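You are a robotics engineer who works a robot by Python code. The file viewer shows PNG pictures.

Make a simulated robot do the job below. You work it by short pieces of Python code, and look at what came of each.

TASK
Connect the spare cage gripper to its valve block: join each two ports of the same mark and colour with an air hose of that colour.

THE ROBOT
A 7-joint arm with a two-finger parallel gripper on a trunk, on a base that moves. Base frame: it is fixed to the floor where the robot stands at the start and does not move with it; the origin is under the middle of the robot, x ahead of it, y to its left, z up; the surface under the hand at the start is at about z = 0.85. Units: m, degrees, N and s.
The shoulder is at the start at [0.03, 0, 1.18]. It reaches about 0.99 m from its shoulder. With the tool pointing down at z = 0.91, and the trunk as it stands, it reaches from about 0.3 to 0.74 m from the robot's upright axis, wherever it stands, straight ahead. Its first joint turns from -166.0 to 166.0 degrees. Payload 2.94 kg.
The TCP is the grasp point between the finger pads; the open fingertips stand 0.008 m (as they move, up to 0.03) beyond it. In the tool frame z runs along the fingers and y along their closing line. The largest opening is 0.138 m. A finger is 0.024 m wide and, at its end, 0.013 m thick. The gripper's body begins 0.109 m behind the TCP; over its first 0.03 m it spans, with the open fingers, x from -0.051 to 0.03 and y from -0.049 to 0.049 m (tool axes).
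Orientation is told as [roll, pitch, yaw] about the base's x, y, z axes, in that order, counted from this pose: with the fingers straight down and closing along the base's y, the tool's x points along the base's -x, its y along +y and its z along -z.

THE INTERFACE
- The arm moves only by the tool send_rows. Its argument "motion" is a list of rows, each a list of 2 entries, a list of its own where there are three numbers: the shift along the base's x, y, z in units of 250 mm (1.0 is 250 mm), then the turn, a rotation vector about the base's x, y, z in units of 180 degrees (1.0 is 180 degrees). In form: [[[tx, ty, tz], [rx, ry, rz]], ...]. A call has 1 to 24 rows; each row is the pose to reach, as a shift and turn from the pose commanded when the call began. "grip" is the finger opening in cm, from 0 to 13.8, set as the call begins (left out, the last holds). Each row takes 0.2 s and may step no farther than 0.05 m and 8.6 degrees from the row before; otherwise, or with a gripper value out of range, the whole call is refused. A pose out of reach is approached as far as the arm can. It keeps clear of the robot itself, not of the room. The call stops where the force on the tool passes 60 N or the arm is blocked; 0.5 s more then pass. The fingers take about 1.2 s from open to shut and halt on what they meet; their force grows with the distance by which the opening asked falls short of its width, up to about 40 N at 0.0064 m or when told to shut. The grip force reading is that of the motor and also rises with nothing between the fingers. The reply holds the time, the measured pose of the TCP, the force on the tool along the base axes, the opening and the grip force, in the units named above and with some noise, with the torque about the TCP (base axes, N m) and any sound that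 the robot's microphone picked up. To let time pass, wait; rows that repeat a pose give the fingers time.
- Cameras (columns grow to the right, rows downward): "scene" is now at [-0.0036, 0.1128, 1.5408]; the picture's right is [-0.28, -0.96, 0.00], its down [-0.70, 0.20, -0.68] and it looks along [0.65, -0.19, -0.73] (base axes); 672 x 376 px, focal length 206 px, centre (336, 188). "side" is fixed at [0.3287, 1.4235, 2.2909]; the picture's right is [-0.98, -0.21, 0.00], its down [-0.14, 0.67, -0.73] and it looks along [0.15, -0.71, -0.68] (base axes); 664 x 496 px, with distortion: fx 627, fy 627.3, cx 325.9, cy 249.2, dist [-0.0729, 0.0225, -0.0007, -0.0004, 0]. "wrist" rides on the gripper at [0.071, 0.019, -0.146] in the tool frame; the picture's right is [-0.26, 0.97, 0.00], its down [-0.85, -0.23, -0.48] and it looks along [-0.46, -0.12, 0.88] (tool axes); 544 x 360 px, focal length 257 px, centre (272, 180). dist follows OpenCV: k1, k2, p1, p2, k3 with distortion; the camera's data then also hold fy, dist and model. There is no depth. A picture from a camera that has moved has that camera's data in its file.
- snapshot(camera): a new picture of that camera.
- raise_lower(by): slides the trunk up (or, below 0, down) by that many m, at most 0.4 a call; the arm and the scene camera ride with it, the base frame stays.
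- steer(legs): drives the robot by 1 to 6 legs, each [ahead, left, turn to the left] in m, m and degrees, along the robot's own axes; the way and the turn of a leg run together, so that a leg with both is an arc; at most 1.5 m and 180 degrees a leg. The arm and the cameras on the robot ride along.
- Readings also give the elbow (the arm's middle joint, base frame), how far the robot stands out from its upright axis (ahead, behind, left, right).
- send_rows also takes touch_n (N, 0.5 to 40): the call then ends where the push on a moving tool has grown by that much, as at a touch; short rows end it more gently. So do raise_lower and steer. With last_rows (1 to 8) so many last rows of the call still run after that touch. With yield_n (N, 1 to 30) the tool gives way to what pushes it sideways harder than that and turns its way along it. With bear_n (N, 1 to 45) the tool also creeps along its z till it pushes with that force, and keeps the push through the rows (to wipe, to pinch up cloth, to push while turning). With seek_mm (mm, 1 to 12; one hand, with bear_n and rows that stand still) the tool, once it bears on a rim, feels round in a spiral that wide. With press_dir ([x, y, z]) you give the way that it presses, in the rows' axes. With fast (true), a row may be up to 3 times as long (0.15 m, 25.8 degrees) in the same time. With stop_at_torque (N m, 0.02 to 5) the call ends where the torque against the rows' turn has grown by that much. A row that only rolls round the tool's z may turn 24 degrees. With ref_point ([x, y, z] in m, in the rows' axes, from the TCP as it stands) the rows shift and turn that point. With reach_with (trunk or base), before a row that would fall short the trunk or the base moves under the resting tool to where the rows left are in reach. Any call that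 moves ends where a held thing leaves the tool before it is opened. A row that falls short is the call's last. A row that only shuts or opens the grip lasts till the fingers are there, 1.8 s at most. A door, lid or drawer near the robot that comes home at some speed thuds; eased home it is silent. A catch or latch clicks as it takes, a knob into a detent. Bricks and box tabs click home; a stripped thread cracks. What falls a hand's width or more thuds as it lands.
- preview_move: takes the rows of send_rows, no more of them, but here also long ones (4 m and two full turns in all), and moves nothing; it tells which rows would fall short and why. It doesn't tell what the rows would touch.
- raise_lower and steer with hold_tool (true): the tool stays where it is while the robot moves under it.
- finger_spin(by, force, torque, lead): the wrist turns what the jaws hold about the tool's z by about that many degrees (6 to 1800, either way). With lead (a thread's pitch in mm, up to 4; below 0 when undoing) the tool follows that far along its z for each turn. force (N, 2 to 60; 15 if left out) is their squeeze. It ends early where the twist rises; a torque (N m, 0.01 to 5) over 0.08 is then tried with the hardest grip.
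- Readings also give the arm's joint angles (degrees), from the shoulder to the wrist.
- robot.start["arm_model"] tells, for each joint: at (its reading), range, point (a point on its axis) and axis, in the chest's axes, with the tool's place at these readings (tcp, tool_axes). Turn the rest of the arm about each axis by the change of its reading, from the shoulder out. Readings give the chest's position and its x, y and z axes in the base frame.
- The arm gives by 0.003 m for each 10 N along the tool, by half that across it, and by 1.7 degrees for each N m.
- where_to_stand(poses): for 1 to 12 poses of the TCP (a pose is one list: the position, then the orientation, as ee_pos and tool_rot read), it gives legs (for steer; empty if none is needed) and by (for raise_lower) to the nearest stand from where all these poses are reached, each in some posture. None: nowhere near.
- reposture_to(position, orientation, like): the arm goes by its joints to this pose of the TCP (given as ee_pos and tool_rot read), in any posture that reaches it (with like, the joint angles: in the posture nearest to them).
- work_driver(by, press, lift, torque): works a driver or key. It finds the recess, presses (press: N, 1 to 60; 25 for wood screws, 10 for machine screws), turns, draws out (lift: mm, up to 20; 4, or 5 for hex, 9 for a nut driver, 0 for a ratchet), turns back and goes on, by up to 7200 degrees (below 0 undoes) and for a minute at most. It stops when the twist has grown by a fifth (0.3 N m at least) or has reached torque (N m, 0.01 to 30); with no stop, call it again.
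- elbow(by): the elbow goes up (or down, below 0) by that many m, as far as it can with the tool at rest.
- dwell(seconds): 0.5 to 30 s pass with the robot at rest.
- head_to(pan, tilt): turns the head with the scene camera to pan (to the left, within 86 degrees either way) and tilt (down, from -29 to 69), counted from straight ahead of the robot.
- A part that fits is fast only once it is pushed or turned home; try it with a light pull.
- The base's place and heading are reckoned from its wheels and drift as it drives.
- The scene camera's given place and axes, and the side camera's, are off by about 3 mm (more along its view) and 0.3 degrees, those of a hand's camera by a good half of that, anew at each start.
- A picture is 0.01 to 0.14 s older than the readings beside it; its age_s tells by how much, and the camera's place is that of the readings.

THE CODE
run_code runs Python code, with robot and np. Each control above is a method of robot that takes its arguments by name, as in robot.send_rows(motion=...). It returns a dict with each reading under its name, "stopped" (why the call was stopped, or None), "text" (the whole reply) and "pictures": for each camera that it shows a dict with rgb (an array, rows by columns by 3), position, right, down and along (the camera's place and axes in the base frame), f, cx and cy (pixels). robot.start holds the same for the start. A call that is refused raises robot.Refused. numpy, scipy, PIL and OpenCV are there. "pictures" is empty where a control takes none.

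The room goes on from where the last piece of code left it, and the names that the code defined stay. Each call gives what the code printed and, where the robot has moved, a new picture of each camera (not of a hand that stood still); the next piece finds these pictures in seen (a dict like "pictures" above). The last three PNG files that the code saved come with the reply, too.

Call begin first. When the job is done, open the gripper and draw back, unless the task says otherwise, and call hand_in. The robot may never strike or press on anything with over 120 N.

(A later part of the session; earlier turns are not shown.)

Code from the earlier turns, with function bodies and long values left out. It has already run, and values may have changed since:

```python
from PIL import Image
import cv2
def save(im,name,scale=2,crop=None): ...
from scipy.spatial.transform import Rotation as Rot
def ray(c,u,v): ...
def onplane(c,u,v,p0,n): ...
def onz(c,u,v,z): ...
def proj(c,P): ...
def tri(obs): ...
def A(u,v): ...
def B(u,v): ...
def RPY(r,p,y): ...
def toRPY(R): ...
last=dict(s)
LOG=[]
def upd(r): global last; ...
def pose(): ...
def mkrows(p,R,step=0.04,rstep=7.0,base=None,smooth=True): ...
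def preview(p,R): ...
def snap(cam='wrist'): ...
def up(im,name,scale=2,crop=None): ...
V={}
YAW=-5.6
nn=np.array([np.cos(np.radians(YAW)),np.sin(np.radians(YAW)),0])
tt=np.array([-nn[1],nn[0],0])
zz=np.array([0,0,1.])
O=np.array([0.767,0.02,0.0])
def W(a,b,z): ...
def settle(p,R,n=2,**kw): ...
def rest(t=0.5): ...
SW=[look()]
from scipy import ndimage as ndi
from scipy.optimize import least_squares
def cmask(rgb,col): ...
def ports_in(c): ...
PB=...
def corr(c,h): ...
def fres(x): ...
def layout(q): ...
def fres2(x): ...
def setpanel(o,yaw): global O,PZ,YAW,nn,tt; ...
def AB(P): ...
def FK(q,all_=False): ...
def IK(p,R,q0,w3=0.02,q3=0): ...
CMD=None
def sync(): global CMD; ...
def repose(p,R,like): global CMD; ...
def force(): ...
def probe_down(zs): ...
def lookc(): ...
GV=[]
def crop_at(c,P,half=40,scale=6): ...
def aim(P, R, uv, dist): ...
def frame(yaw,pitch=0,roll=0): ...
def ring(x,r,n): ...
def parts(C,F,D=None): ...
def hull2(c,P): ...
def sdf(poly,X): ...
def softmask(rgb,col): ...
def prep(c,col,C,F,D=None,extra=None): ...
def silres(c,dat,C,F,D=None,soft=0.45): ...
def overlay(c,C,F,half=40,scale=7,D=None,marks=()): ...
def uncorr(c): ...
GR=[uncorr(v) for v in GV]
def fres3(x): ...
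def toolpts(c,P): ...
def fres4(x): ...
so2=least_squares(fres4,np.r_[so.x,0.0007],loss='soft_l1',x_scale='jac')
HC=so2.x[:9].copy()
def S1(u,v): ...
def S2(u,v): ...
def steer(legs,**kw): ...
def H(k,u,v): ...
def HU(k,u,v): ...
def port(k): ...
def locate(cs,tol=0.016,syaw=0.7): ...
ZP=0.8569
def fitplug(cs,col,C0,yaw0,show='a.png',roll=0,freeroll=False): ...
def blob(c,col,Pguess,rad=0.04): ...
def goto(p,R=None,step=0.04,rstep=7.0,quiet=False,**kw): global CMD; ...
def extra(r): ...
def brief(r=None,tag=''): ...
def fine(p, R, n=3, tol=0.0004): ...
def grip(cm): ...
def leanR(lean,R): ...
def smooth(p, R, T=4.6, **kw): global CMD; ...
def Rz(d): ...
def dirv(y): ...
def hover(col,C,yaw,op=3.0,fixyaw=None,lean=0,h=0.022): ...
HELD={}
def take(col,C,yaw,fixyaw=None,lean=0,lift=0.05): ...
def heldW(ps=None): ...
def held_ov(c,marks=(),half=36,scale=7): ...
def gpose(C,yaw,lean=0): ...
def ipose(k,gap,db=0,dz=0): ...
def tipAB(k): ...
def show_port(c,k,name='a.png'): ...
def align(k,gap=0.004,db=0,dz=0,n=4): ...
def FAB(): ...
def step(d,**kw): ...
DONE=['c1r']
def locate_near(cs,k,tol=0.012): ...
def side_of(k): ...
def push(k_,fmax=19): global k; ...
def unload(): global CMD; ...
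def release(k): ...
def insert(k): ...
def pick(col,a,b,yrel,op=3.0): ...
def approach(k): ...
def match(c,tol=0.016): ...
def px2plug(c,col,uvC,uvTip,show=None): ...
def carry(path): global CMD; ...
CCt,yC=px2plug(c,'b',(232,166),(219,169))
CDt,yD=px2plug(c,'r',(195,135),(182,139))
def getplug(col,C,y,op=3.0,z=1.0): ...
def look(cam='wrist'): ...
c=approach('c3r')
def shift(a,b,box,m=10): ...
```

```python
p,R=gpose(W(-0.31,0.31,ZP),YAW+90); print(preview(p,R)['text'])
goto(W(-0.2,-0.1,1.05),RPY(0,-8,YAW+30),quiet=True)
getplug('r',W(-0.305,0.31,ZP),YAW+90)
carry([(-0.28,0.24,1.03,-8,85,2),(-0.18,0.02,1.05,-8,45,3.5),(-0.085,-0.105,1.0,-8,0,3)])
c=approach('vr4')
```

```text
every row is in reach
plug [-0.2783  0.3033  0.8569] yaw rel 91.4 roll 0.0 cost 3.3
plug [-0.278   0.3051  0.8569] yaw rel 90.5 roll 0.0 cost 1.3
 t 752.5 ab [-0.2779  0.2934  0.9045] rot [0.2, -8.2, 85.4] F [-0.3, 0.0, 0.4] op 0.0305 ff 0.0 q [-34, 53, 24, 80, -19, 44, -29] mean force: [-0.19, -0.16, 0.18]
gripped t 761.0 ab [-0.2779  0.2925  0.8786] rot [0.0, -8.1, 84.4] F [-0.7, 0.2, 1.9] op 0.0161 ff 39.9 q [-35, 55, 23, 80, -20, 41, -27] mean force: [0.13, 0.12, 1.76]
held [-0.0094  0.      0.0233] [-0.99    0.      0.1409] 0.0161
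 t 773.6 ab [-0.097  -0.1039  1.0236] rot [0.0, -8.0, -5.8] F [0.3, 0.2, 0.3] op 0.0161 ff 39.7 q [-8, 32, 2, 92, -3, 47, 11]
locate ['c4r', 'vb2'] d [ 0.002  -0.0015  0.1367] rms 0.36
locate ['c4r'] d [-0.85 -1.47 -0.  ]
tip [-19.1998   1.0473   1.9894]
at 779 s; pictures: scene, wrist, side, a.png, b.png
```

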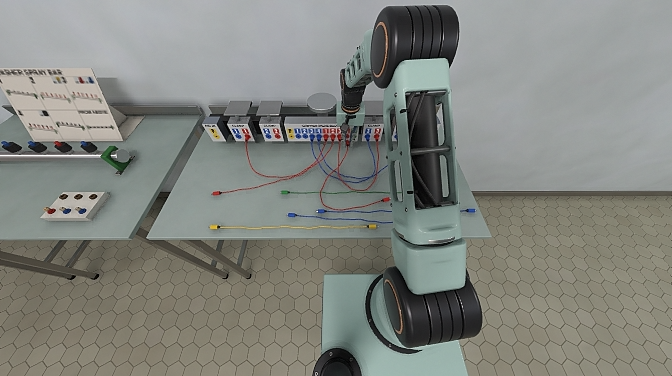

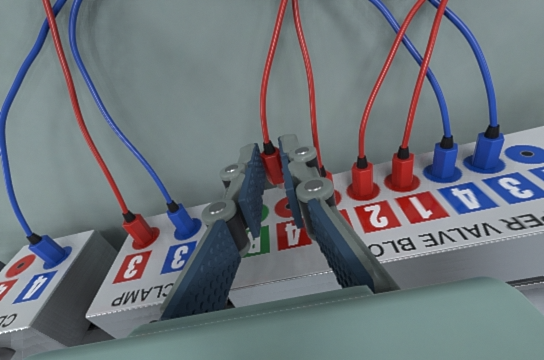

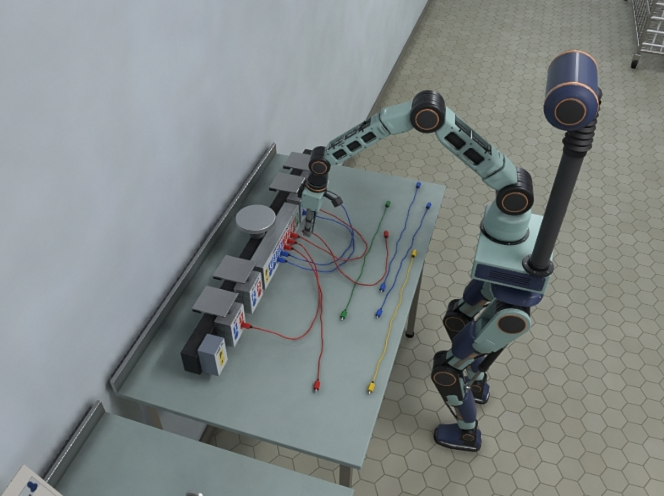

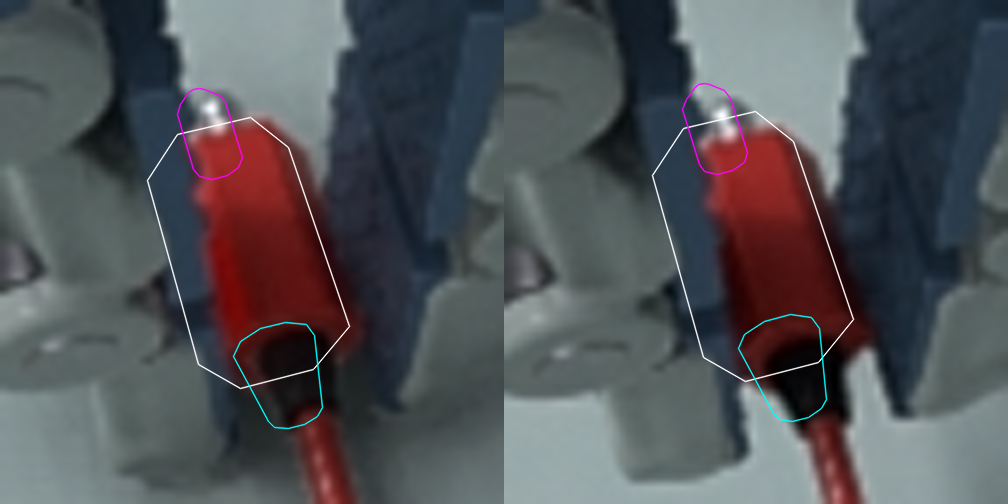

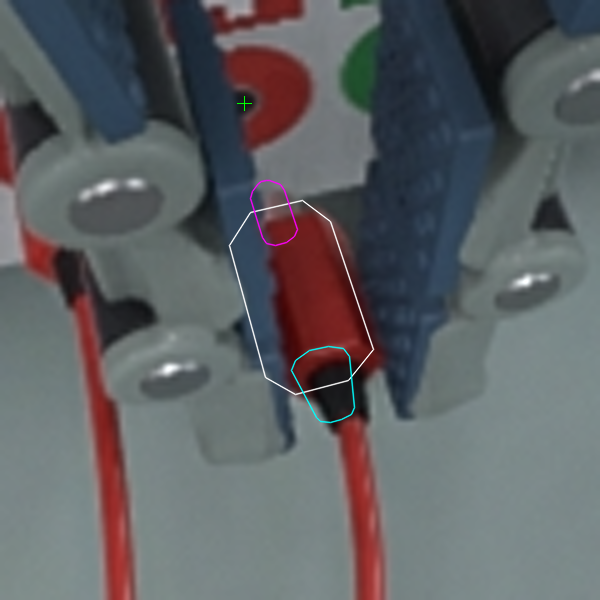

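```python
HELD['C'][2]=0.0247
for i in range(4):
    r=rest(0.7); cc=snap(); p,R=pose(); print(AB(p), R.T@(cc['position']-p), R.T@cc['along'])
insert('vr4')
```

```text
[-0.0534 -0.104   0.9485] [ 0.0711  0.0189 -0.145 ] [-0.459  -0.1262  0.8794]
[-0.0534 -0.104   0.9485] [ 0.0711  0.0189 -0.145 ] [-0.459  -0.1262  0.8794]
[-0.0534 -0.104   0.9485] [ 0.0711  0.0189 -0.145 ] [-0.459  -0.1262  0.8794]
[-0.0534 -0.104   0.9485] [ 0.0711  0.0189 -0.145 ] [-0.459  -0.1262  0.8794]
aligned [-14.2156  -1.15     1.5018]
aligned [-5.1987 -0.0068 -0.3594]
push -2.9/0 -0.5/-0 2.3/0 2.7/-4 2.7/-8 3.0/-10 3.1/-13 2.8/-17 6.4/-12 11.9/-10['heard: snap'] 11.9/-13 tip [11.9  3.7  1. ] F [-12.7   2.3   3.2]
pull test F [ 1.9  0.  -2.7] depth 11.9 -> 11.9
open 0.0204 [ 0.5 -0.3  0. ]
at 808 s; pictures: scene, wrist, side
```

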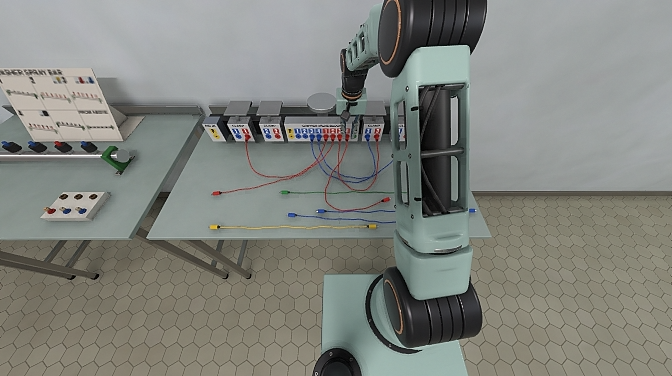

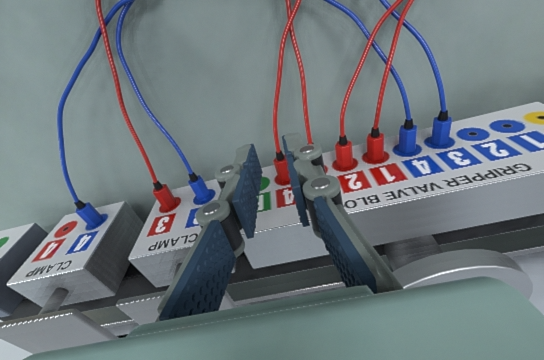

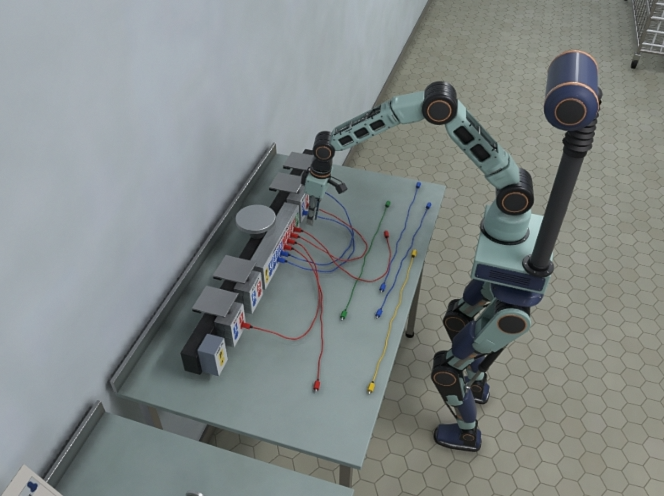

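```python
for nm,cc in [('c0',HELD['c0']),('c1',HELD['c1']),('appr',c),('G0',GV[0]),('G2',GV[2])]+[('SW%d'%i,corr(SW[i],HC)) for i in (0,3,8)]:
    p,R=cc['pose']; print(nm,proj(cc,p+R@np.array([0,0,0.025])),R.T@(cc['position']-p),R.T@cc['along'],R.T@cc['right'])
for i in range(3):
    r=rest(0.7); cc=corr(snap(),HC); p,R=pose(); print(proj(cc,p+R@np.array([0,0,0.025])),R.T@(cc['position']-p))
print(HELD['C'],HELD['F'])
```

```text
c0 [273.0908 153.0331] [ 0.069   0.0177 -0.1472] [-0.4585 -0.125   0.8798] [-0.2613  0.9652  0.0008]
c1 [273.9746 154.9983] [ 0.0708  0.0176 -0.1471] [-0.4596 -0.1258  0.8791] [-0.2618  0.9651  0.0011]
appr [273.2365 154.6967] [ 0.07   0.018 -0.146] [-0.4595 -0.1262  0.8791] [-0.2636  0.9647  0.0007]
G0 [270.0022 160.4651] [ 0.0723  0.0211 -0.1441] [-0.4575 -0.1238  0.8806] [-0.2618  0.9651 -0.0004]
G2 [270.5281 158.5638] [ 0.0707  0.0203 -0.1417] [-0.4607 -0.1247  0.8787] [-0.2613  0.9653  0.0001]
SW0 [270.6292 154.924 ] [ 0.0697  0.0199 -0.147 ] [-0.4577 -0.126   0.8802] [-0.2621  0.965   0.0019]
SW3 [272.0439 156.2515] [ 0.0708  0.0185 -0.1456] [-0.4597 -0.1233  0.8794] [-0.2615  0.9652 -0.0015]
SW8 [269.1954 153.6496] [ 0.0684  0.0197 -0.1456] [-0.4602 -0.1216  0.8795] [-0.2605  0.9655 -0.0029]
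[270.7081 157.0004] [ 0.0713  0.0199 -0.1468]
[270.3013 157.7279] [ 0.0715  0.0202 -0.1463]
[270.2165 157.6186] [ 0.0715  0.0203 -0.1463]
[-0.0094  0.      0.0247] [[-0.99    0.     -0.1409]
 [ 0.      1.      0.    ]
 [ 0.1409  0.     -0.99  ]]
at 810 s; pictures: scene, wrist, side
```

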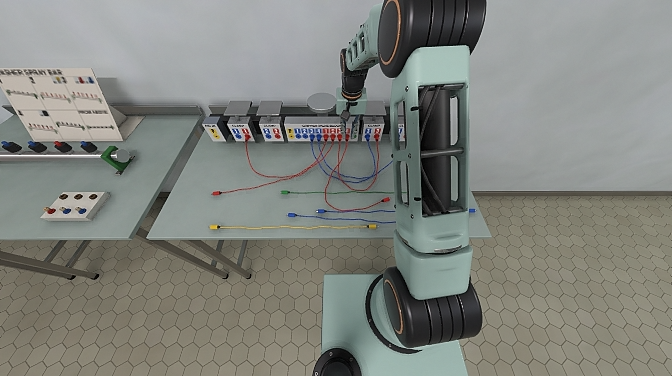

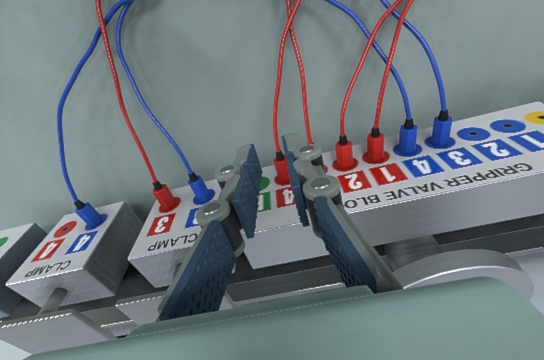

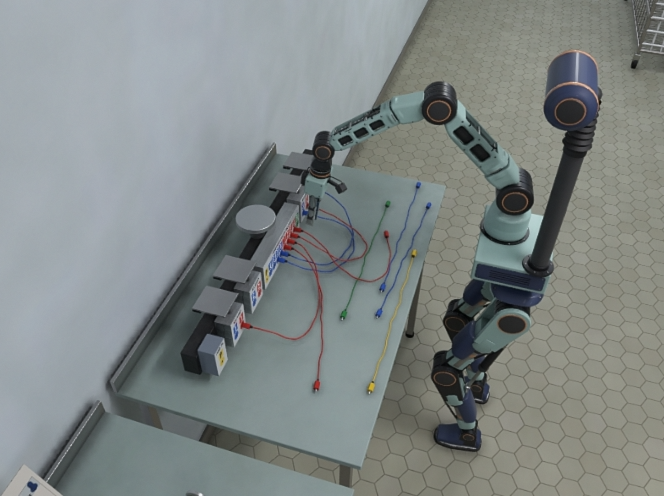

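```python
raw=SW+GR+[uncorr(V[k]) for k in ('h1','h2','h3','h4')]+[uncorr(x) for x in (HELD['c0'],HELD['c1'],c)]
def camM(c): 
    M=np.stack([c['right'],c['down'],c['along']],1);u,_,vt=np.linalg.svd(M);return u@vt
TP=np.mean([x['pose'][1].T@(x['position']-x['pose'][0]) for x in raw],0)
TM=Rot.from_matrix([x['pose'][1].T@camM(x) for x in raw]).mean().as_matrix()
print(TP,TM.T)
def cpose(craw):
    R=camM(craw)@TM.T; return np.array(craw['position'])-R@TP,R
GR[0]['pose']=cpose(GR[0])
so3=least_squares(fres4,so2.x,loss='soft_l1',x_scale='jac');print(so3.x,so3.cost,fres4(so3.x)[-6:]*.3)
```

```text
[ 0.0715  0.0195 -0.1452] [[-0.262   0.9651 -0.0002]
 [-0.8488 -0.2306 -0.4758]
 [-0.4593 -0.1245  0.8795]]
[-0.0005  0.0011  0.0008 -0.0013  0.0008 -0.0003  0.0061 -0.2797  0.168   0.7618  0.0283  0.9244 -0.1055  0.5301  0.1979 84.0895  0.0078  0.0233  0.0006] 163.56525126508762 [ 0.7861 -0.579   0.4851 -0.5932  0.0806  0.1623]
at 810 s; pictures: none, as the robot has not moved
```

```python
HC=so3.x[:9].copy(); PZ=0.9246
def rest(t=0.5):
    r=upd(robot.dwell(seconds=t)); cc=snap(); r['cp']=cpose(cc); r['cam']=cc; return r
def pose():
    if 'cp' in last: return last['cp'][0].copy(),last['cp'][1].copy()
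    return np.array(last['ee_pos'],float),RPY(*last['tool_rot'])
def look(cam='wrist'):
    r=rest(0.9); c=r['cam']; c['pose']=pose(); return c
def unload():
    for i in range(3):
        f=FAB()
        if np.linalg.norm(f)<1.8: break
        d=(nn*f[0]+tt*f[1]*0.7+zz*f[2]*0.5)*0.00058
        goto(CMD[0]+d,quiet=True); rest()
    rest(); sync()
goto(W(-0.26,-0.22,1.02),RPY(0,-8,YAW-80),grip=3,quiet=True)
c=lookc(); P=blob(c,'r',W(-0.28,-0.25,ZP)); C,y=fitplug([c],'r',P,YAW-90,show=None)
getplug('r',C,y)
carry([(-0.22,-0.33,1.0,-8,-65,2.5),(-0.085,-0.365,0.99,-8,0,4)])
c=approach('c4r')
insert('c4r')
```

```text
plug [-0.284  -0.247   0.8569] yaw rel -71.0 roll 0.0 cost 0.8
plug [-0.2829 -0.2461  0.8569] yaw rel -71.0 roll 0.0 cost 1.0
plug [-0.2842 -0.2452  0.8569] yaw rel -71.2 roll 0.0 cost 1.2
 t 819.3 ab [-0.2854 -0.237   0.9025] rot [-0.1, -8.3, -76.9] F [0.4, 0.6, -0.5] op 0.0297 ff 0.3 q [-13, 28, -17, 130, 0, 19, 69] mean force: [0.02, 0.01, 0.1]
gripped t 827.3 ab [-0.2863 -0.2342  0.8878] rot [0.3, -7.9, -77.0] F [-1.2, -0.1, 16.6] op 0.0116 ff 39.7 q [-11, 30, -15, 130, 1, 16, 68] mean force: [-0.84, 0.29, 15.82]
 t 828.2 ab [-0.2869 -0.2349  0.8937] rot [0.0, -7.9, -76.9] F [0.4, -0.7, 0.5] op 0.0001 ff 28.3 q [-12, 29, -16, 130, 1, 18, 68] stopped in row 3: the held thing left the tool; the commanded pose is now the measured one
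held [-0.0056  0.      0.0313] [-0.9902  0.      0.1396] 0.0001
 t 836.1 ab [-0.0953 -0.3652  1.0197] rot [0.1, -8.0, -6.1] F [-0.6, -0.3, -0.2] op 0.0001 ff 28.0 q [20, 36, 2, 86, 1, 50, -19]
locate ['vent'] d [-0.0003  0.0028 -0.0061] rms 0.0
locate ['vent'] d [-0.27  0.33 -0.  ]
tip [-19.6115  -2.5643  -0.3185]
aligned [-3.6127  0.5116  0.1431]
!! off by [-0.0097  0.0016  0.0001]
!! off by [-0.0117  0.0012  0.0001]
push -2.1/0 -0.8/-0 2.2/-0 3.4/0 5.3/0 8.3/-0 9.8/-0 11.7/-0 13.2/0 15.4/0 15.2/-2 15.8/-6 14.3/-12 14.2/-13 16.5/-17 14.5/-21 tip [14.5  0.4 -2.2] F [-21.2   1.9   3. ]
Traceback (most recent call last):
  File "code68", line 22, in <module>
    insert('c4r')
    ~~~~~~^^^^^^^
  File "code48", line 76, in insert
    c=lookc();show_port(c,k,'b.png'); raise RuntimeError('no snap')
                                      ^^^^^^^^^^^^^^^^^^^^^^^^^^^^^
RuntimeError: no snap
at 862 s; pictures: scene, wrist, side, a.png, b.png
```

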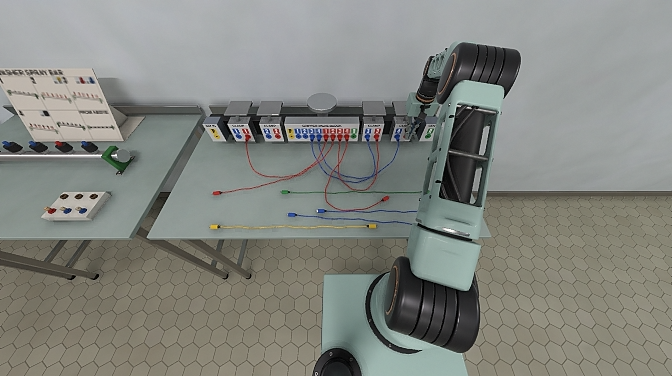

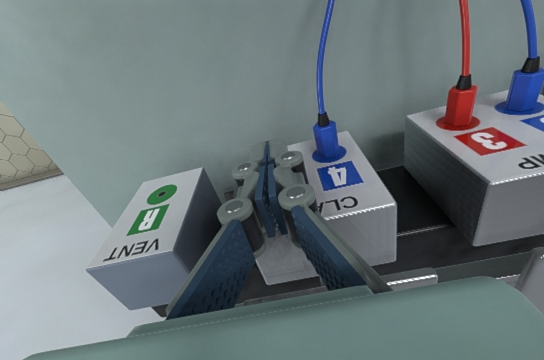

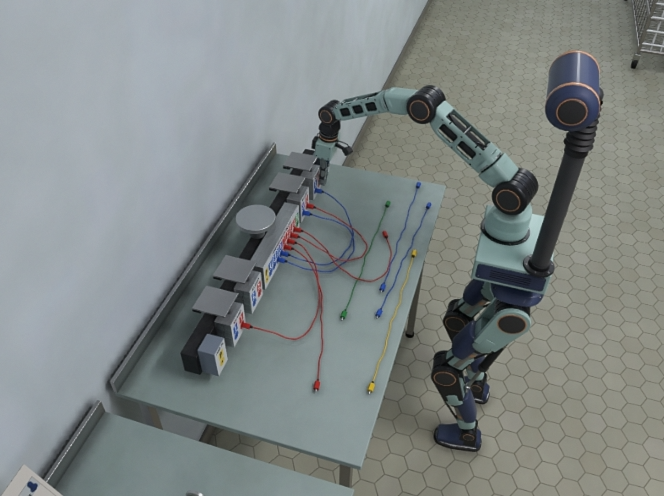

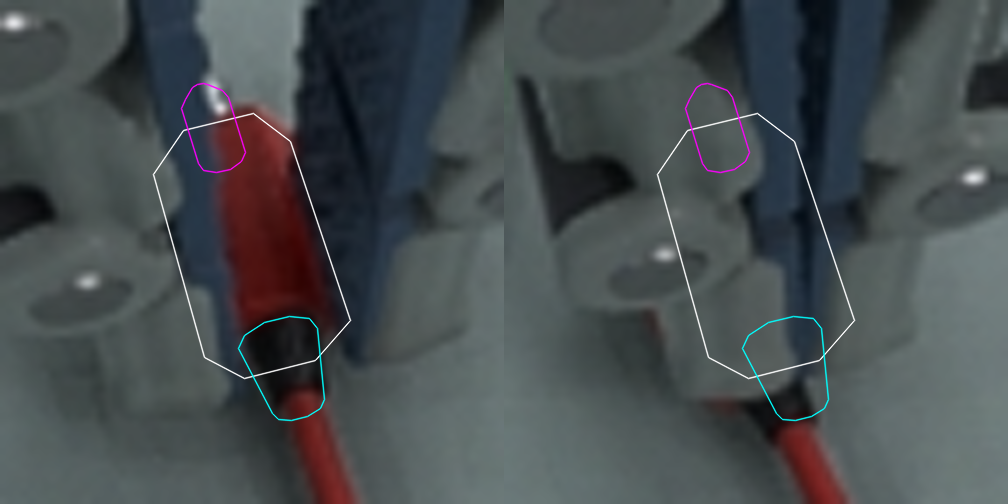

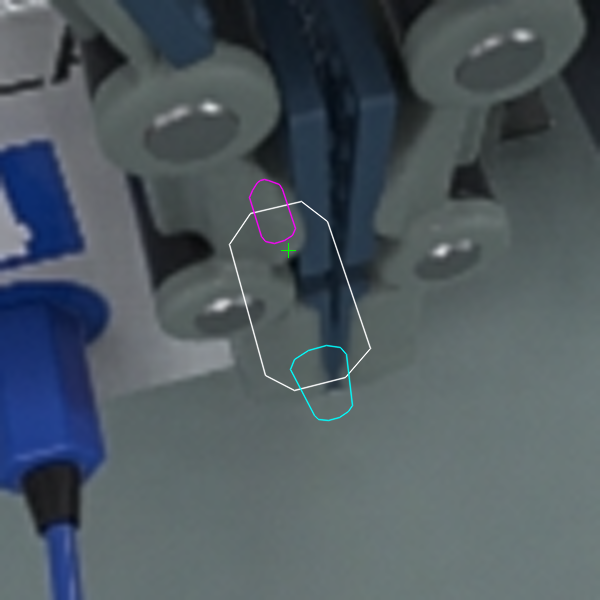

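```python
goto(CMD[0]-nn*0.045,step=0.008)
goto(W(-0.10,-0.365,1.0),quiet=True)
for r in LOG:
    if 819<r['time']<828.5: print(r['time'],AB(r['ee_pos']),r['force'],r['opening'],(r['stopped'] or '')[:30])
goto(W(-0.27,-0.23,0.97),RPY(0,-4,YAW-71),grip=3.2,quiet=True)
c=lookc(); P=blob(c,'r',W(-0.28,-0.25,ZP)); C,y=fitplug([c],'r',P,YAW-71,freeroll=True)
```

```text
t 863.5 ab [-0.0491 -0.3637  0.9552] rot [-0.2, -8.0, -5.8] F [-1.3, 0.1, 0.1] op 0.0001 ff 28.3 q [18, 47, 2, 77, 0, 47, -17]
819.3 [-0.2845 -0.2401  0.9025] [0.4, 0.6, -0.5] 0.0297 
819.8 [-0.2845 -0.2401  0.9025] [0.5, 0.3, 0.1] 0.0297 
821.2 [-0.2861 -0.2368  0.887 ] [0.6, -0.2, -0.7] 0.0297 
821.7 [-0.286  -0.2367  0.8872] [0.3, 0.8, -1.0] 0.0297 
822.8 [-0.2864 -0.2394  0.8814] [-0.2, -0.7, 0.4] 0.0297 
823.3 [-0.2866 -0.2395  0.8815] [0.4, 0.1, 0.0] 0.0297 
824.0 [-0.2861 -0.2387  0.8828] [0.3, -0.5, -0.1] 0.0297 
824.5 [-0.2861 -0.2388  0.8828] [-0.9, 0.0, -1.6] 0.0297 
824.9 [-0.2861 -0.2388  0.8829] [0.6, -0.5, 0.7] 0.0291 
825.4 [-0.2861 -0.2388  0.8828] [-0.5, 0.2, -0.8] 0.0297 
826.4 [-0.2855 -0.2373  0.8876] [-1.2, -0.6, 15.4] 0.0116 
827.3 [-0.2854 -0.2373  0.8878] [-1.2, -0.1, 16.6] 0.0116 
828.2 [-0.2859 -0.2379  0.8937] [0.4, -0.7, 0.5] 0.0001 stopped in row 3: the held thi
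plug [-0.2788 -0.2469  0.8569] yaw rel -59.9 roll -7.3 cost 0.7
at 868 s; pictures: scene, wrist, side, a.png
```

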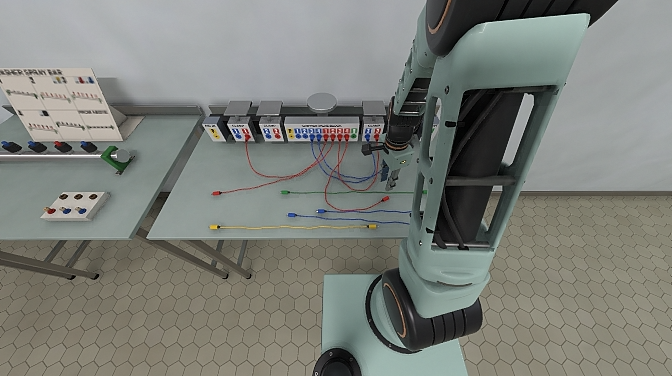

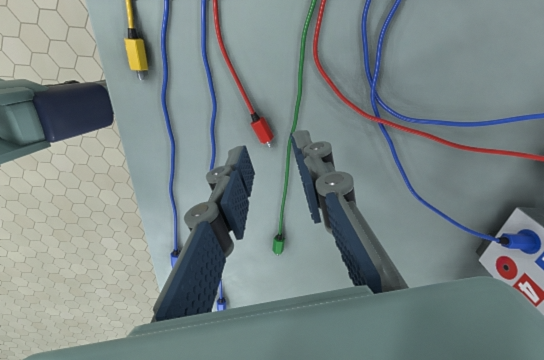

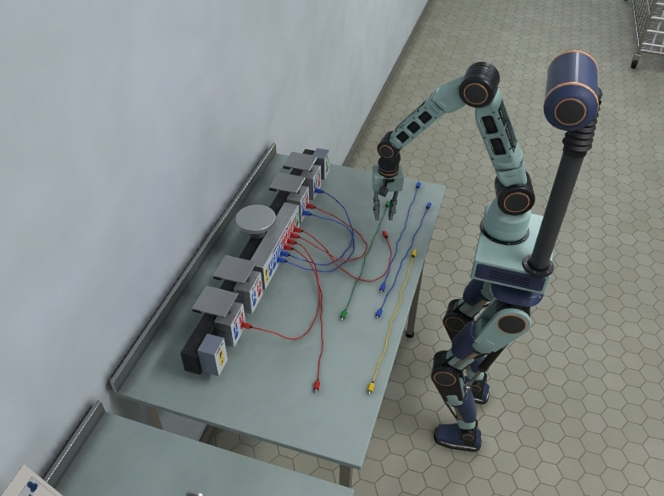

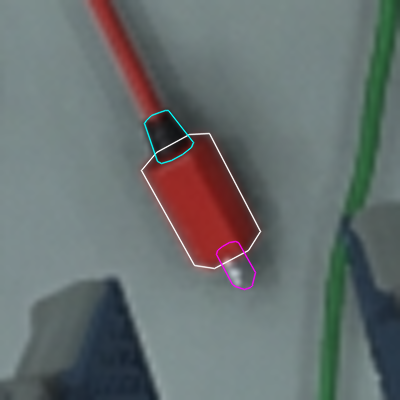

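```python
PIT=-4; ZG=0.8802; BACK=0.008
def holding():
    if not 0.0125<last['opening']<0.0175: raise RuntimeError('not holding a plug: %s'%last['opening'])
def take(col,C,yaw,lift=0.05):
    p,R=gpose(C,yaw)
    rest();sync()
    r=goto(p+[0,0,0.006],R,step=0.004,rstep=1,touch_n=3,quiet=True)
    if r['stopped']: raise RuntimeError('touched early')
    for i in range(2):
        rest();sync();e=p+[0,0,0.005]-CMD[0]
        if np.linalg.norm(e[:2])<0.001: break
        goto(p+[0,0,0.005],R,quiet=True)
    r=upd(robot.send_rows(motion=[[[0,0,-0.001*(i+1)/0.25],[0,0,0]] for i in range(12)],touch_n=2.5))
    rest(); sync(); zt=pose()[0][2]
    if not r['stopped'] or not 0.877<zt<0.8825: brief(); raise RuntimeError('touch at %s'%zt)
    goto(CMD[0]-zz*0.0006,quiet=True)
    grip(0);c=lookc();p1,R1=pose()
    print('touch z',round(zt,4),'gripped z',round(p1[2],4),'op',last['opening'],'F',FAB().round(1))
    if p1[2]-zt>0.0022 or not 0.0135<last['opening']<0.017:
        grip(2.6); goto(CMD[0]+zz*0.03,quiet=True); raise RuntimeError('bad grip')
    Cw=np.array([C[0],C[1],0.5*(zt+0.8799)-0.023])
    Ct=R1.T@(Cw-p1);ax=R1.T@dirv(yaw)
    Ct[1]=0;ax[1]=0;ax/=np.linalg.norm(ax)
    Ft=np.stack([ax,[0,1,0],np.cross(ax,[0,1,0])],1)
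    HELD.update(col=col,C=Ct,F=Ft,c0=c,op=last['opening'])
    sync();goto(CMD[0]+[0,0,lift],step=0.01,quiet=True)
    c2=lookc(); HELD['c1']=c2; holding()
    Image.fromarray(held_ov(c2,scale=5)).save('a.png'); print('held',Ct,last['opening'])
_approach=approach
def approach(k):
    holding(); c=_approach(k); holding(); return c
def hover(col,C,yaw,op=3.0,h=0.022):
    p,R=gpose(C,yaw)
    r=goto(p+[0,0,0.055],R,grip=op,quiet=True,step=0.03)
    if r['stopped']: raise RuntimeError('stopped')
    c=lookc(); P=blob(c,col,C,0.03)
    C,yaw=fitplug([c],col,C if P is None else P,yaw,show=None)
    p,R=gpose(C,yaw); sync()
    r=goto(p+[0,0,h],R,quiet=True,step=0.006,rstep=2,touch_n=4)
    if r['stopped']: raise RuntimeError('stopped')
    c=lookc(); C,yaw=fitplug([c],col,C,yaw,show='a.png')
    return C,yaw
C,y=hover('r',C,y,op=2.5); take('r',C,y)
```

```text
plug [-0.279  -0.2477  0.8569] yaw rel -60.5 roll 0.0 cost 0.9
plug [-0.2785 -0.2471  0.8569] yaw rel -60.2 roll 0.0 cost 1.9
touch z 0.8807 gripped z 0.8802 op 0.0158 F [-0.3 -0.2 -0.1]
held [-0.0061  0.      0.0235] 0.0158
at 882 s; pictures: scene, wrist, side, a.png
```

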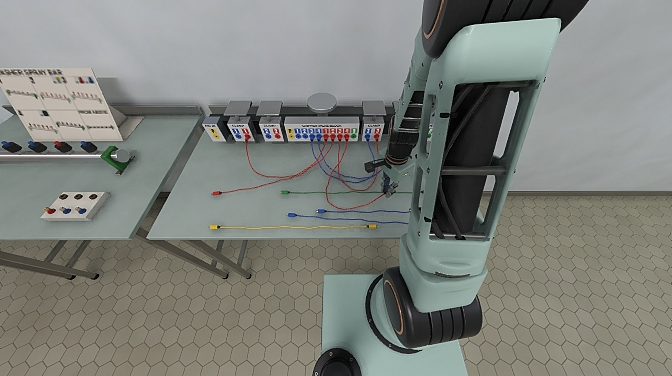

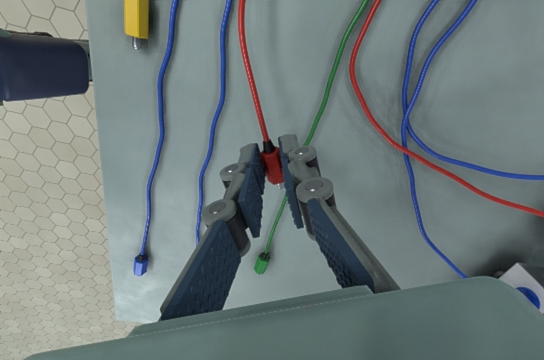

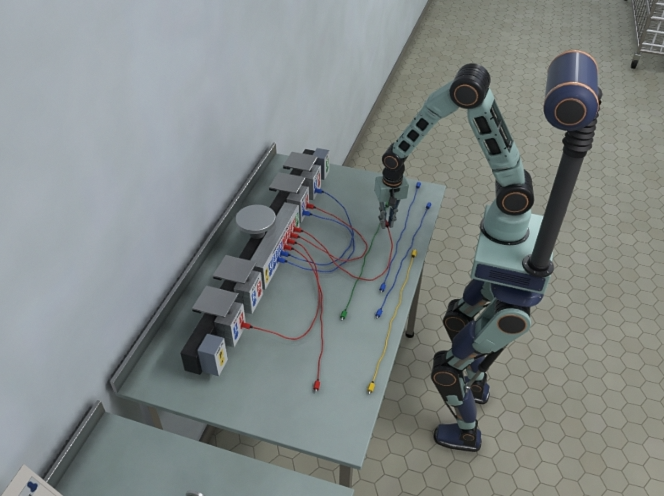

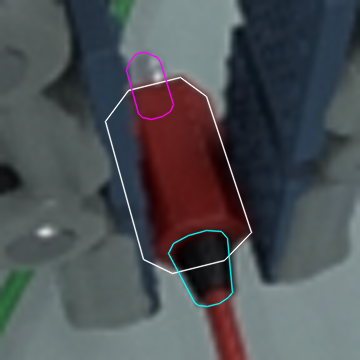

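```python
HELD['C'][1]=-0.0005
def hole_at(c,k,win=7):
    u,v=proj(c,port(k));a=c['rgb'].astype(float)
    x0,y0=int(round(u))-win-4,int(round(v))-win-4;n=2*(win+4)+1
    s_=a[y0:y0+n,x0:x0+n];mx=s_.max(2);mn=s_.min(2)
    col=PB[k][0];ring_=cmask(c['rgb'],col)[y0:y0+n,x0:x0+n]
    if ring_.sum()<30: return None
    ref=np.median(mx[ring_])
    dark=(mx<0.55*ref)&(mx-mn<16)
    lab,m=ndi.label(dark);best=None
    for i in range(1,m+1):
        mm=lab==i
        if not 7<=mm.sum()<=60: continue
        yy,xx=ndi.center_of_mass(mm)
        sur=ndi.binary_dilation(mm,iterations=4)&~ndi.binary_dilation(mm,iterations=2)
        q=ring_[sur].mean()
        if q>0.6 and (best is None or q>best[0]): best=(q,x0+xx,y0+yy,mm.sum())
    if best is None: return None
    return best[1]+0.1,best[2]+0.6,best[0],best[3]
def approach(k):
    holding(); sd,d=side_of(k); ob=0.005 if (sd>=0 and d>0.031 or sd>0) else -0.001
    t=preview(*ipose(k,-0.02))['text']
    if 'every' not in t: print(t); raise RuntimeError('reach')
    p,R=ipose(k,0.034,db=0.006,dz=0.022)
    r=goto(p,R,step=0.02,rstep=5,quiet=True)
    if r['stopped']: raise RuntimeError('stopped')
    c=lookc(); locate([c],tol=0.014)
    h=hole_at(c,k)
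    if h:
        dd=onz(c,h[0],h[1],PZ)-port(k); print('hole',np.round(h,2),'corr',(np.array([dd@nn,dd@tt])*1000).round(1))
        if np.linalg.norm(dd)<0.006: setpanel(np.r_[(O+dd)[:2],PZ],YAW)
    else: print('hole not found')
    show_port(c,k,'b.png'); sync()
    p,R=ipose(k,0.024,db=ob,dz=0.012); r=goto(p,R,step=0.006,quiet=True)
    p,R=ipose(k,0.02,db=ob); r=goto(p,R,step=0.006,quiet=True,touch_n=3)
    if r['stopped']: raise RuntimeError('touch')
    holding(); return c
def show_port(c,k,name='a.png'):
    C,F=heldW(c['pose'])
    Image.fromarray(overlay(c,C,F,half=50,scale=4,marks=[port(k)])[::-1,::-1]).save(name)
carry([(-0.22,-0.33,1.0,-4,-55,2.5),(-0.085,-0.365,0.99,-4,0,4)])
c=approach('c4r')
insert('c4r')
```

```text
t 889.4 ab [-0.0941 -0.3649  1.0131] rot [-0.1, -4.2, -6.0] F [-0.6, 0.0, 0.8] op 0.0158 ff 39.7 q [17, 39, 0, 82, 2, 54, -18]
locate ['vent'] d [0.0002 0.0001 0.0015] rms 0.0
hole [283.18 206.68   0.98  12.  ] corr [-0.2 -0.2]
aligned [-3.3578  1.3646  0.1983]
push -1.5/-0 0.2/-0 0.3/-2 1.0/-3 2.2/-6 4.2/-8 3.9/-10 4.7/-13 8.7/-10['heard: snap'] 9.8/-13 tip [ 9.8  0.4 -0. ] F [-12.6   0.4  -0.1]
pull test F [ 4.9 -0.8 -0.5] depth 9.8 -> 8.7
Traceback (most recent call last):
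  File "code71", line 44, in <module>
    insert('c4r')
    ~~~~~~^^^^^^^
  File "code48", line 77, in insert
    release(k)
    ~~~~~~~^^^
  File "code48", line 58, in release
    if d0-d1>1.0: raise RuntimeError('came out')
                  ^^^^^^^^^^^^^^^^^^^^^^^^^^^^^^
RuntimeError: came out
at 912 s; pictures: scene, wrist, side, b.png
```

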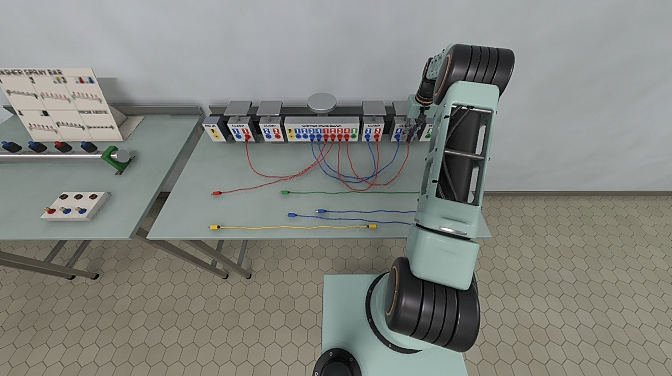

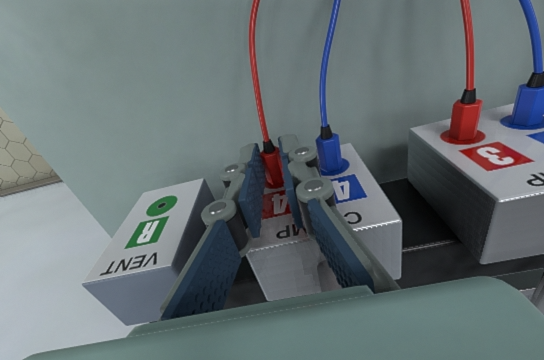

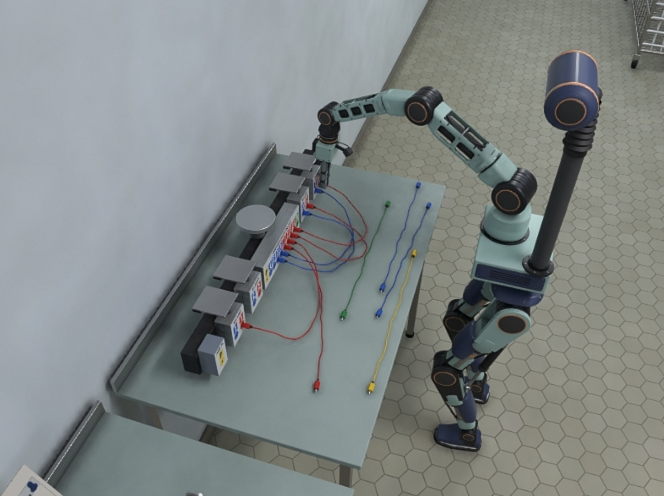

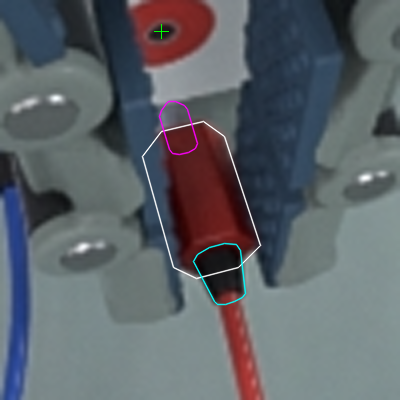

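```python
for r in LOG[-14:]:
    if 'mean force' in r: print(r['time'],AB(r['ee_pos']),r['tool_rot'],r['mean force'])
def fromee(x):
    p,R=x['pose'];M=R@TM;d=dict(x);d['position']=p+R@TP;d['right'],d['down'],d['along']=M.T;return d
SW_cam=SW
for nm,S_ in (('cam',SW_cam),('ee',[fromee(x) for x in SW_cam])):
    SW=S_; so_=least_squares(fres2,so3.x[:13],loss='soft_l1',x_scale='jac'); print(nm,so_.x,(fres2(so_.x)[:-9].reshape(-1,2)*0.3).std(0))
SW=SW_cam
```

```text
906.1 [-0.0241 -0.3643  0.949 ] [-0.1, -3.8, -5.5] [-12.5, 1.29, 1.75]
907.1 [-0.0216 -0.3654  0.947 ] [-0.1, -3.8, -5.5] [-9.91, 1.48, -0.41]
908.0 [-0.0197 -0.3644  0.9484] [-0.1, -3.7, -5.5] [-12.51, 1.64, -0.09]
909.0 [-0.02   -0.3644  0.948 ] [-0.1, -4.7, -5.7] [1.14, -1.28, -3.24]
909.9 [-0.0201 -0.3645  0.948 ] [-0.2, -4.8, -5.6] [-0.21, 0.01, -0.43]
910.4 [-0.0201 -0.3645  0.948 ] [-0.2, -4.8, -5.6] [-0.21, -0.12, -0.35]
911.3 [-0.0203 -0.3633  0.9473] [-0.1, -5.1, -5.6] [4.8, -1.33, -0.48]
912.3 [-0.0201 -0.3634  0.9475] [-0.2, -4.6, -5.6] [-1.81, 0.1, 0.67]
cam [ 0.0003 -0.001   0.0001 -0.0027  0.0018 -0.0003  0.0096  0.0417 -0.1351  0.7614  0.0294  0.9232 -0.1051] [0.5848 0.3444]
ee [ 0.0007  0.0039  0.0022 -0.0023  0.0031  0.0001 -0.0053 -0.2505  0.2169  0.7615  0.0296  0.9283 -0.104 ] [0.6972 0.6466]
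at 912 s; pictures: none, as the robot has not moved
```

```python
def pose():
    p,R=np.array(last['ee_pos'],float),RPY(*last['tool_rot'])
    if 'cp' in last: return 0.35*p+0.65*last['cp'][0],last['cp'][1].copy()
    return p,R
def look(cam='wrist'):
    r=rest(0.9); c=r['cam']; c['pose']=r['cp']; return c
def letgo(k):
    sd,d=side_of(k)
    if d<0.035:
        goto(CMD[0]+tt*sd*0.0015,quiet=True); grip(2.0)
    else: grip(2.2)
    rest(); print('open',last['opening'],FAB().round(1))
    r=goto(CMD[0]+zz*0.025-nn*0.004,step=0.005,quiet=True,touch_n=6)
    if r['stopped']: raise RuntimeError('caught')
    goto(CMD[0]+zz*0.03-nn*0.04,step=0.015,quiet=True)
    DONE.append(k)
def release(k):
    d0=tipAB(k)[0]
    unload()
    goto(CMD[0]-nn*0.003,quiet=True); rest(); f1=FAB(); d1=tipAB(k)[0]
    goto(CMD[0]+nn*0.003,quiet=True); rest()
    print('pull test F',f1.round(1),'depth',round(d0,1),'->',round(d1,1))
    if d0-d1>2.5 or f1[0]<2.5: raise RuntimeError('pull test unclear')
    letgo(k)
letgo('c4r')
goto(W(-0.24,-0.15,1.12),RPY(0,5,YAW),grip=10,quiet=True); c=lookc()
```

```text
open 0.0223 [ 0.3  0.3 -0.1]
at 920 s; pictures: scene, wrist, side
```

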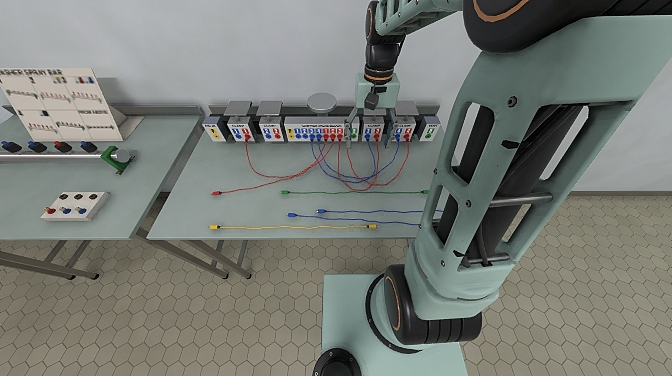

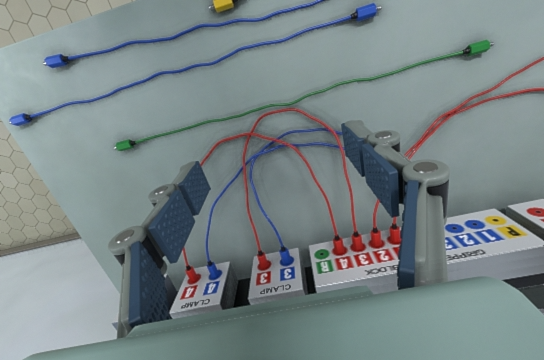

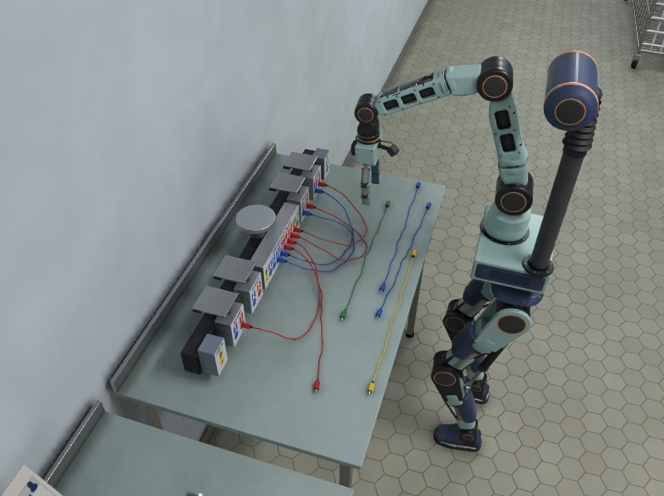

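```python
CE,yE=px2plug(c,'g',(480,47),(494,44))
CEr,yEr=px2plug(c,'g',(123,146),(112,149))
CGl,yGl=px2plug(c,'b',(367,11),(382,8))
CGr,yGr=px2plug(c,'b',(21,120),(8,123))
CHr,yHr=px2plug(c,'b',(56,61),(42,63))
getplug('g',CE,yE); HELD['C'][1]=-0.0005
carry([(-0.22,0.07,1.03,-4,80,2),(-0.085,-0.135,1.01,-4,0,4.6)])
c=approach('vR')
insert('vR')
```

```text
plug [-0.2456  0.1414  0.8569] yaw rel 90.7 roll 5.2 cost 0.6
plug [-0.2478 -0.4124  0.8569] yaw rel -90.5 roll -8.0 cost 0.5
plug [-0.3298 -0.003   0.8569] yaw rel 90.0 roll 4.1 cost 0.6
plug [-0.3309 -0.5574  0.8569] yaw rel -90.2 roll -1.7 cost 0.6
plug [-0.3905 -0.4488  0.8569] yaw rel -94.5 roll -3.1 cost 0.7
plug [-0.244   0.1469  0.8569] yaw rel 90.4 roll 0.0 cost 0.7
plug [-0.2452  0.1457  0.8569] yaw rel 90.6 roll 0.0 cost 0.8
touch z 0.8799 gripped z 0.8793 op 0.0163 F [-0.3  0.2  1.2]
held [-0.0066  0.      0.0229] 0.0163
 t 944.7 ab [-0.0941 -0.134   1.032 ] rot [-0.3, -3.7, -5.4] F [-1.2, 0.3, -0.2] op 0.0163 ff 39.4 q [-6, 34, 0, 87, 0, 55, 5]
no ports
hole [282.77 207.53   0.96  15.  ] corr [-0.4 -0.1]
aligned [-14.524   -0.8086  -0.0633]
aligned [-4.6735 -1.0516  0.437 ]
push -2.0/0 -0.6/-0 1.7/-1 3.1/-3 2.5/-4 4.4/-6 5.6/-10 6.1/-12 10.2/-10['heard: snap'] 11.1/-10 10.8/-15 tip [10.8 -0.8  0.7] F [-14.6   0.7   3.8]
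pull test F [ 6.1 -1.6 -1.4] depth 10.8 -> 11.8
open 0.0203 [ 0.4  0.6 -0.2]
at 979 s; pictures: scene, wrist, side, a.png, b.png
```

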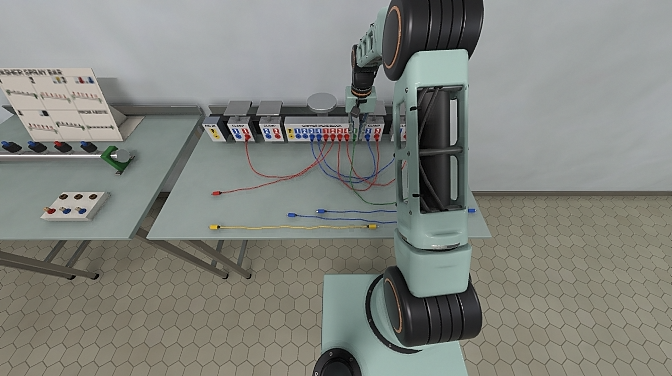

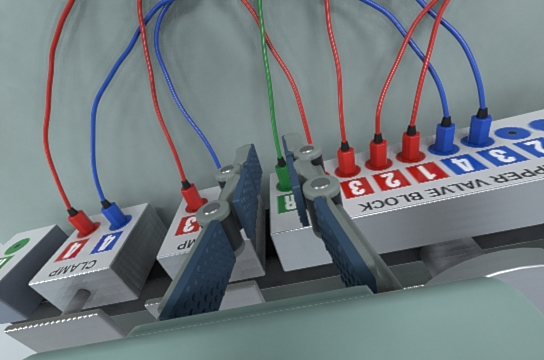

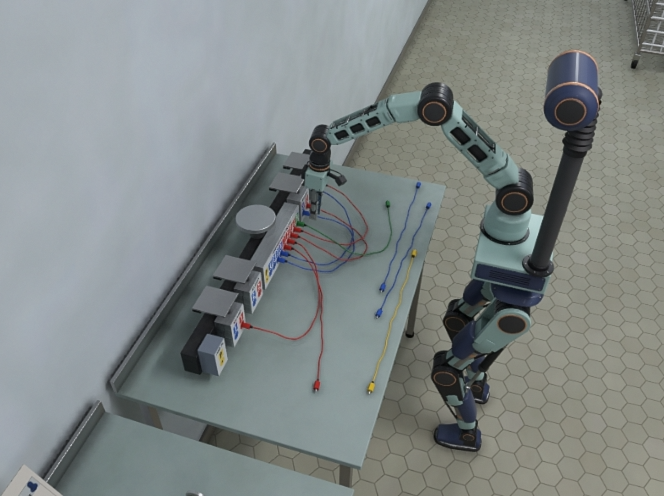

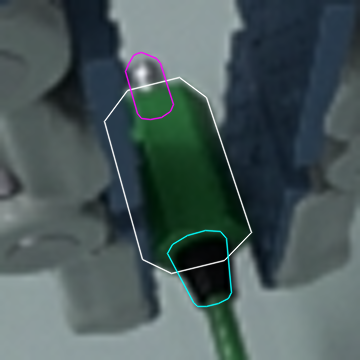

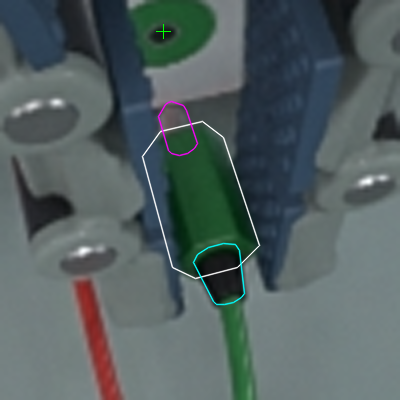

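```python
def findplug(col,C,y,z=0.98,dy=(0,25,-25)):
    r=goto(np.r_[C[:2]-dirv(y)[:2]*0.02,z],RPY(0,PIT,y),grip=3.0,quiet=True)
    if r['stopped']: raise RuntimeError('stopped')
    c=lookc(); P=blob(c,col,C,0.05)
    if P is None: raise RuntimeError('no plug')
    return fitplug([c],col,P,y,show=None)
goto(W(-0.15,-0.25,1.04),RPY(0,-4,YAW-40),quiet=True)
C,y=findplug('g',CEr,yEr)
C,y=hover('g',C,y,op=2.8); take('g',C,y)
carry([(-0.19,-0.44,1.0,-4,-50,2.5),(-0.085,-0.46,0.99,-4,0,3.5)])
c=approach('vent')
insert('vent')
```

```text
plug [-0.2491 -0.4115  0.8569] yaw rel -73.7 roll 0.0 cost 0.6
plug [-0.2487 -0.4129  0.8569] yaw rel -73.9 roll 0.0 cost 0.6
plug [-0.2483 -0.4113  0.8569] yaw rel -73.6 roll 0.0 cost 0.8
touch z 0.8802 gripped z 0.8797 op 0.0161 F [-0.2  0.2  0.2]
held [-0.0062  0.      0.0231] 0.0161
 t 1004.6 ab [-0.0937 -0.4588  1.0134] rot [0.2, -4.0, -6.1] F [0.9, -0.6, -0.5] op 0.0161 ff 39.9 q [25, 45, 0, 71, 2, 60, -27]
no ports
hole [282.31 206.53   0.98  14.  ] corr [ 0.6 -1.1]
aligned [-3.2645 -0.1828 -0.4558]
!! off by [-0.0082  0.0004  0.0016]
push -2.4/0 -0.9/-1 0.9/-3 1.7/-5 2.9/-7 3.6/-9 3.9/-12 7.4/-10 8.8/-11['heard: snap'] 9.2/-14 tip [ 9.2  1.7 -0.3] F [-13.8   0.8   3.3]
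pull test F [ 3.8 -0.8 -0.7] depth 9.2 -> 9.3
open 0.0224 [ 0.3 -0.1 -0.5]
at 1028 s; pictures: scene, wrist, side, a.png, b.png
```

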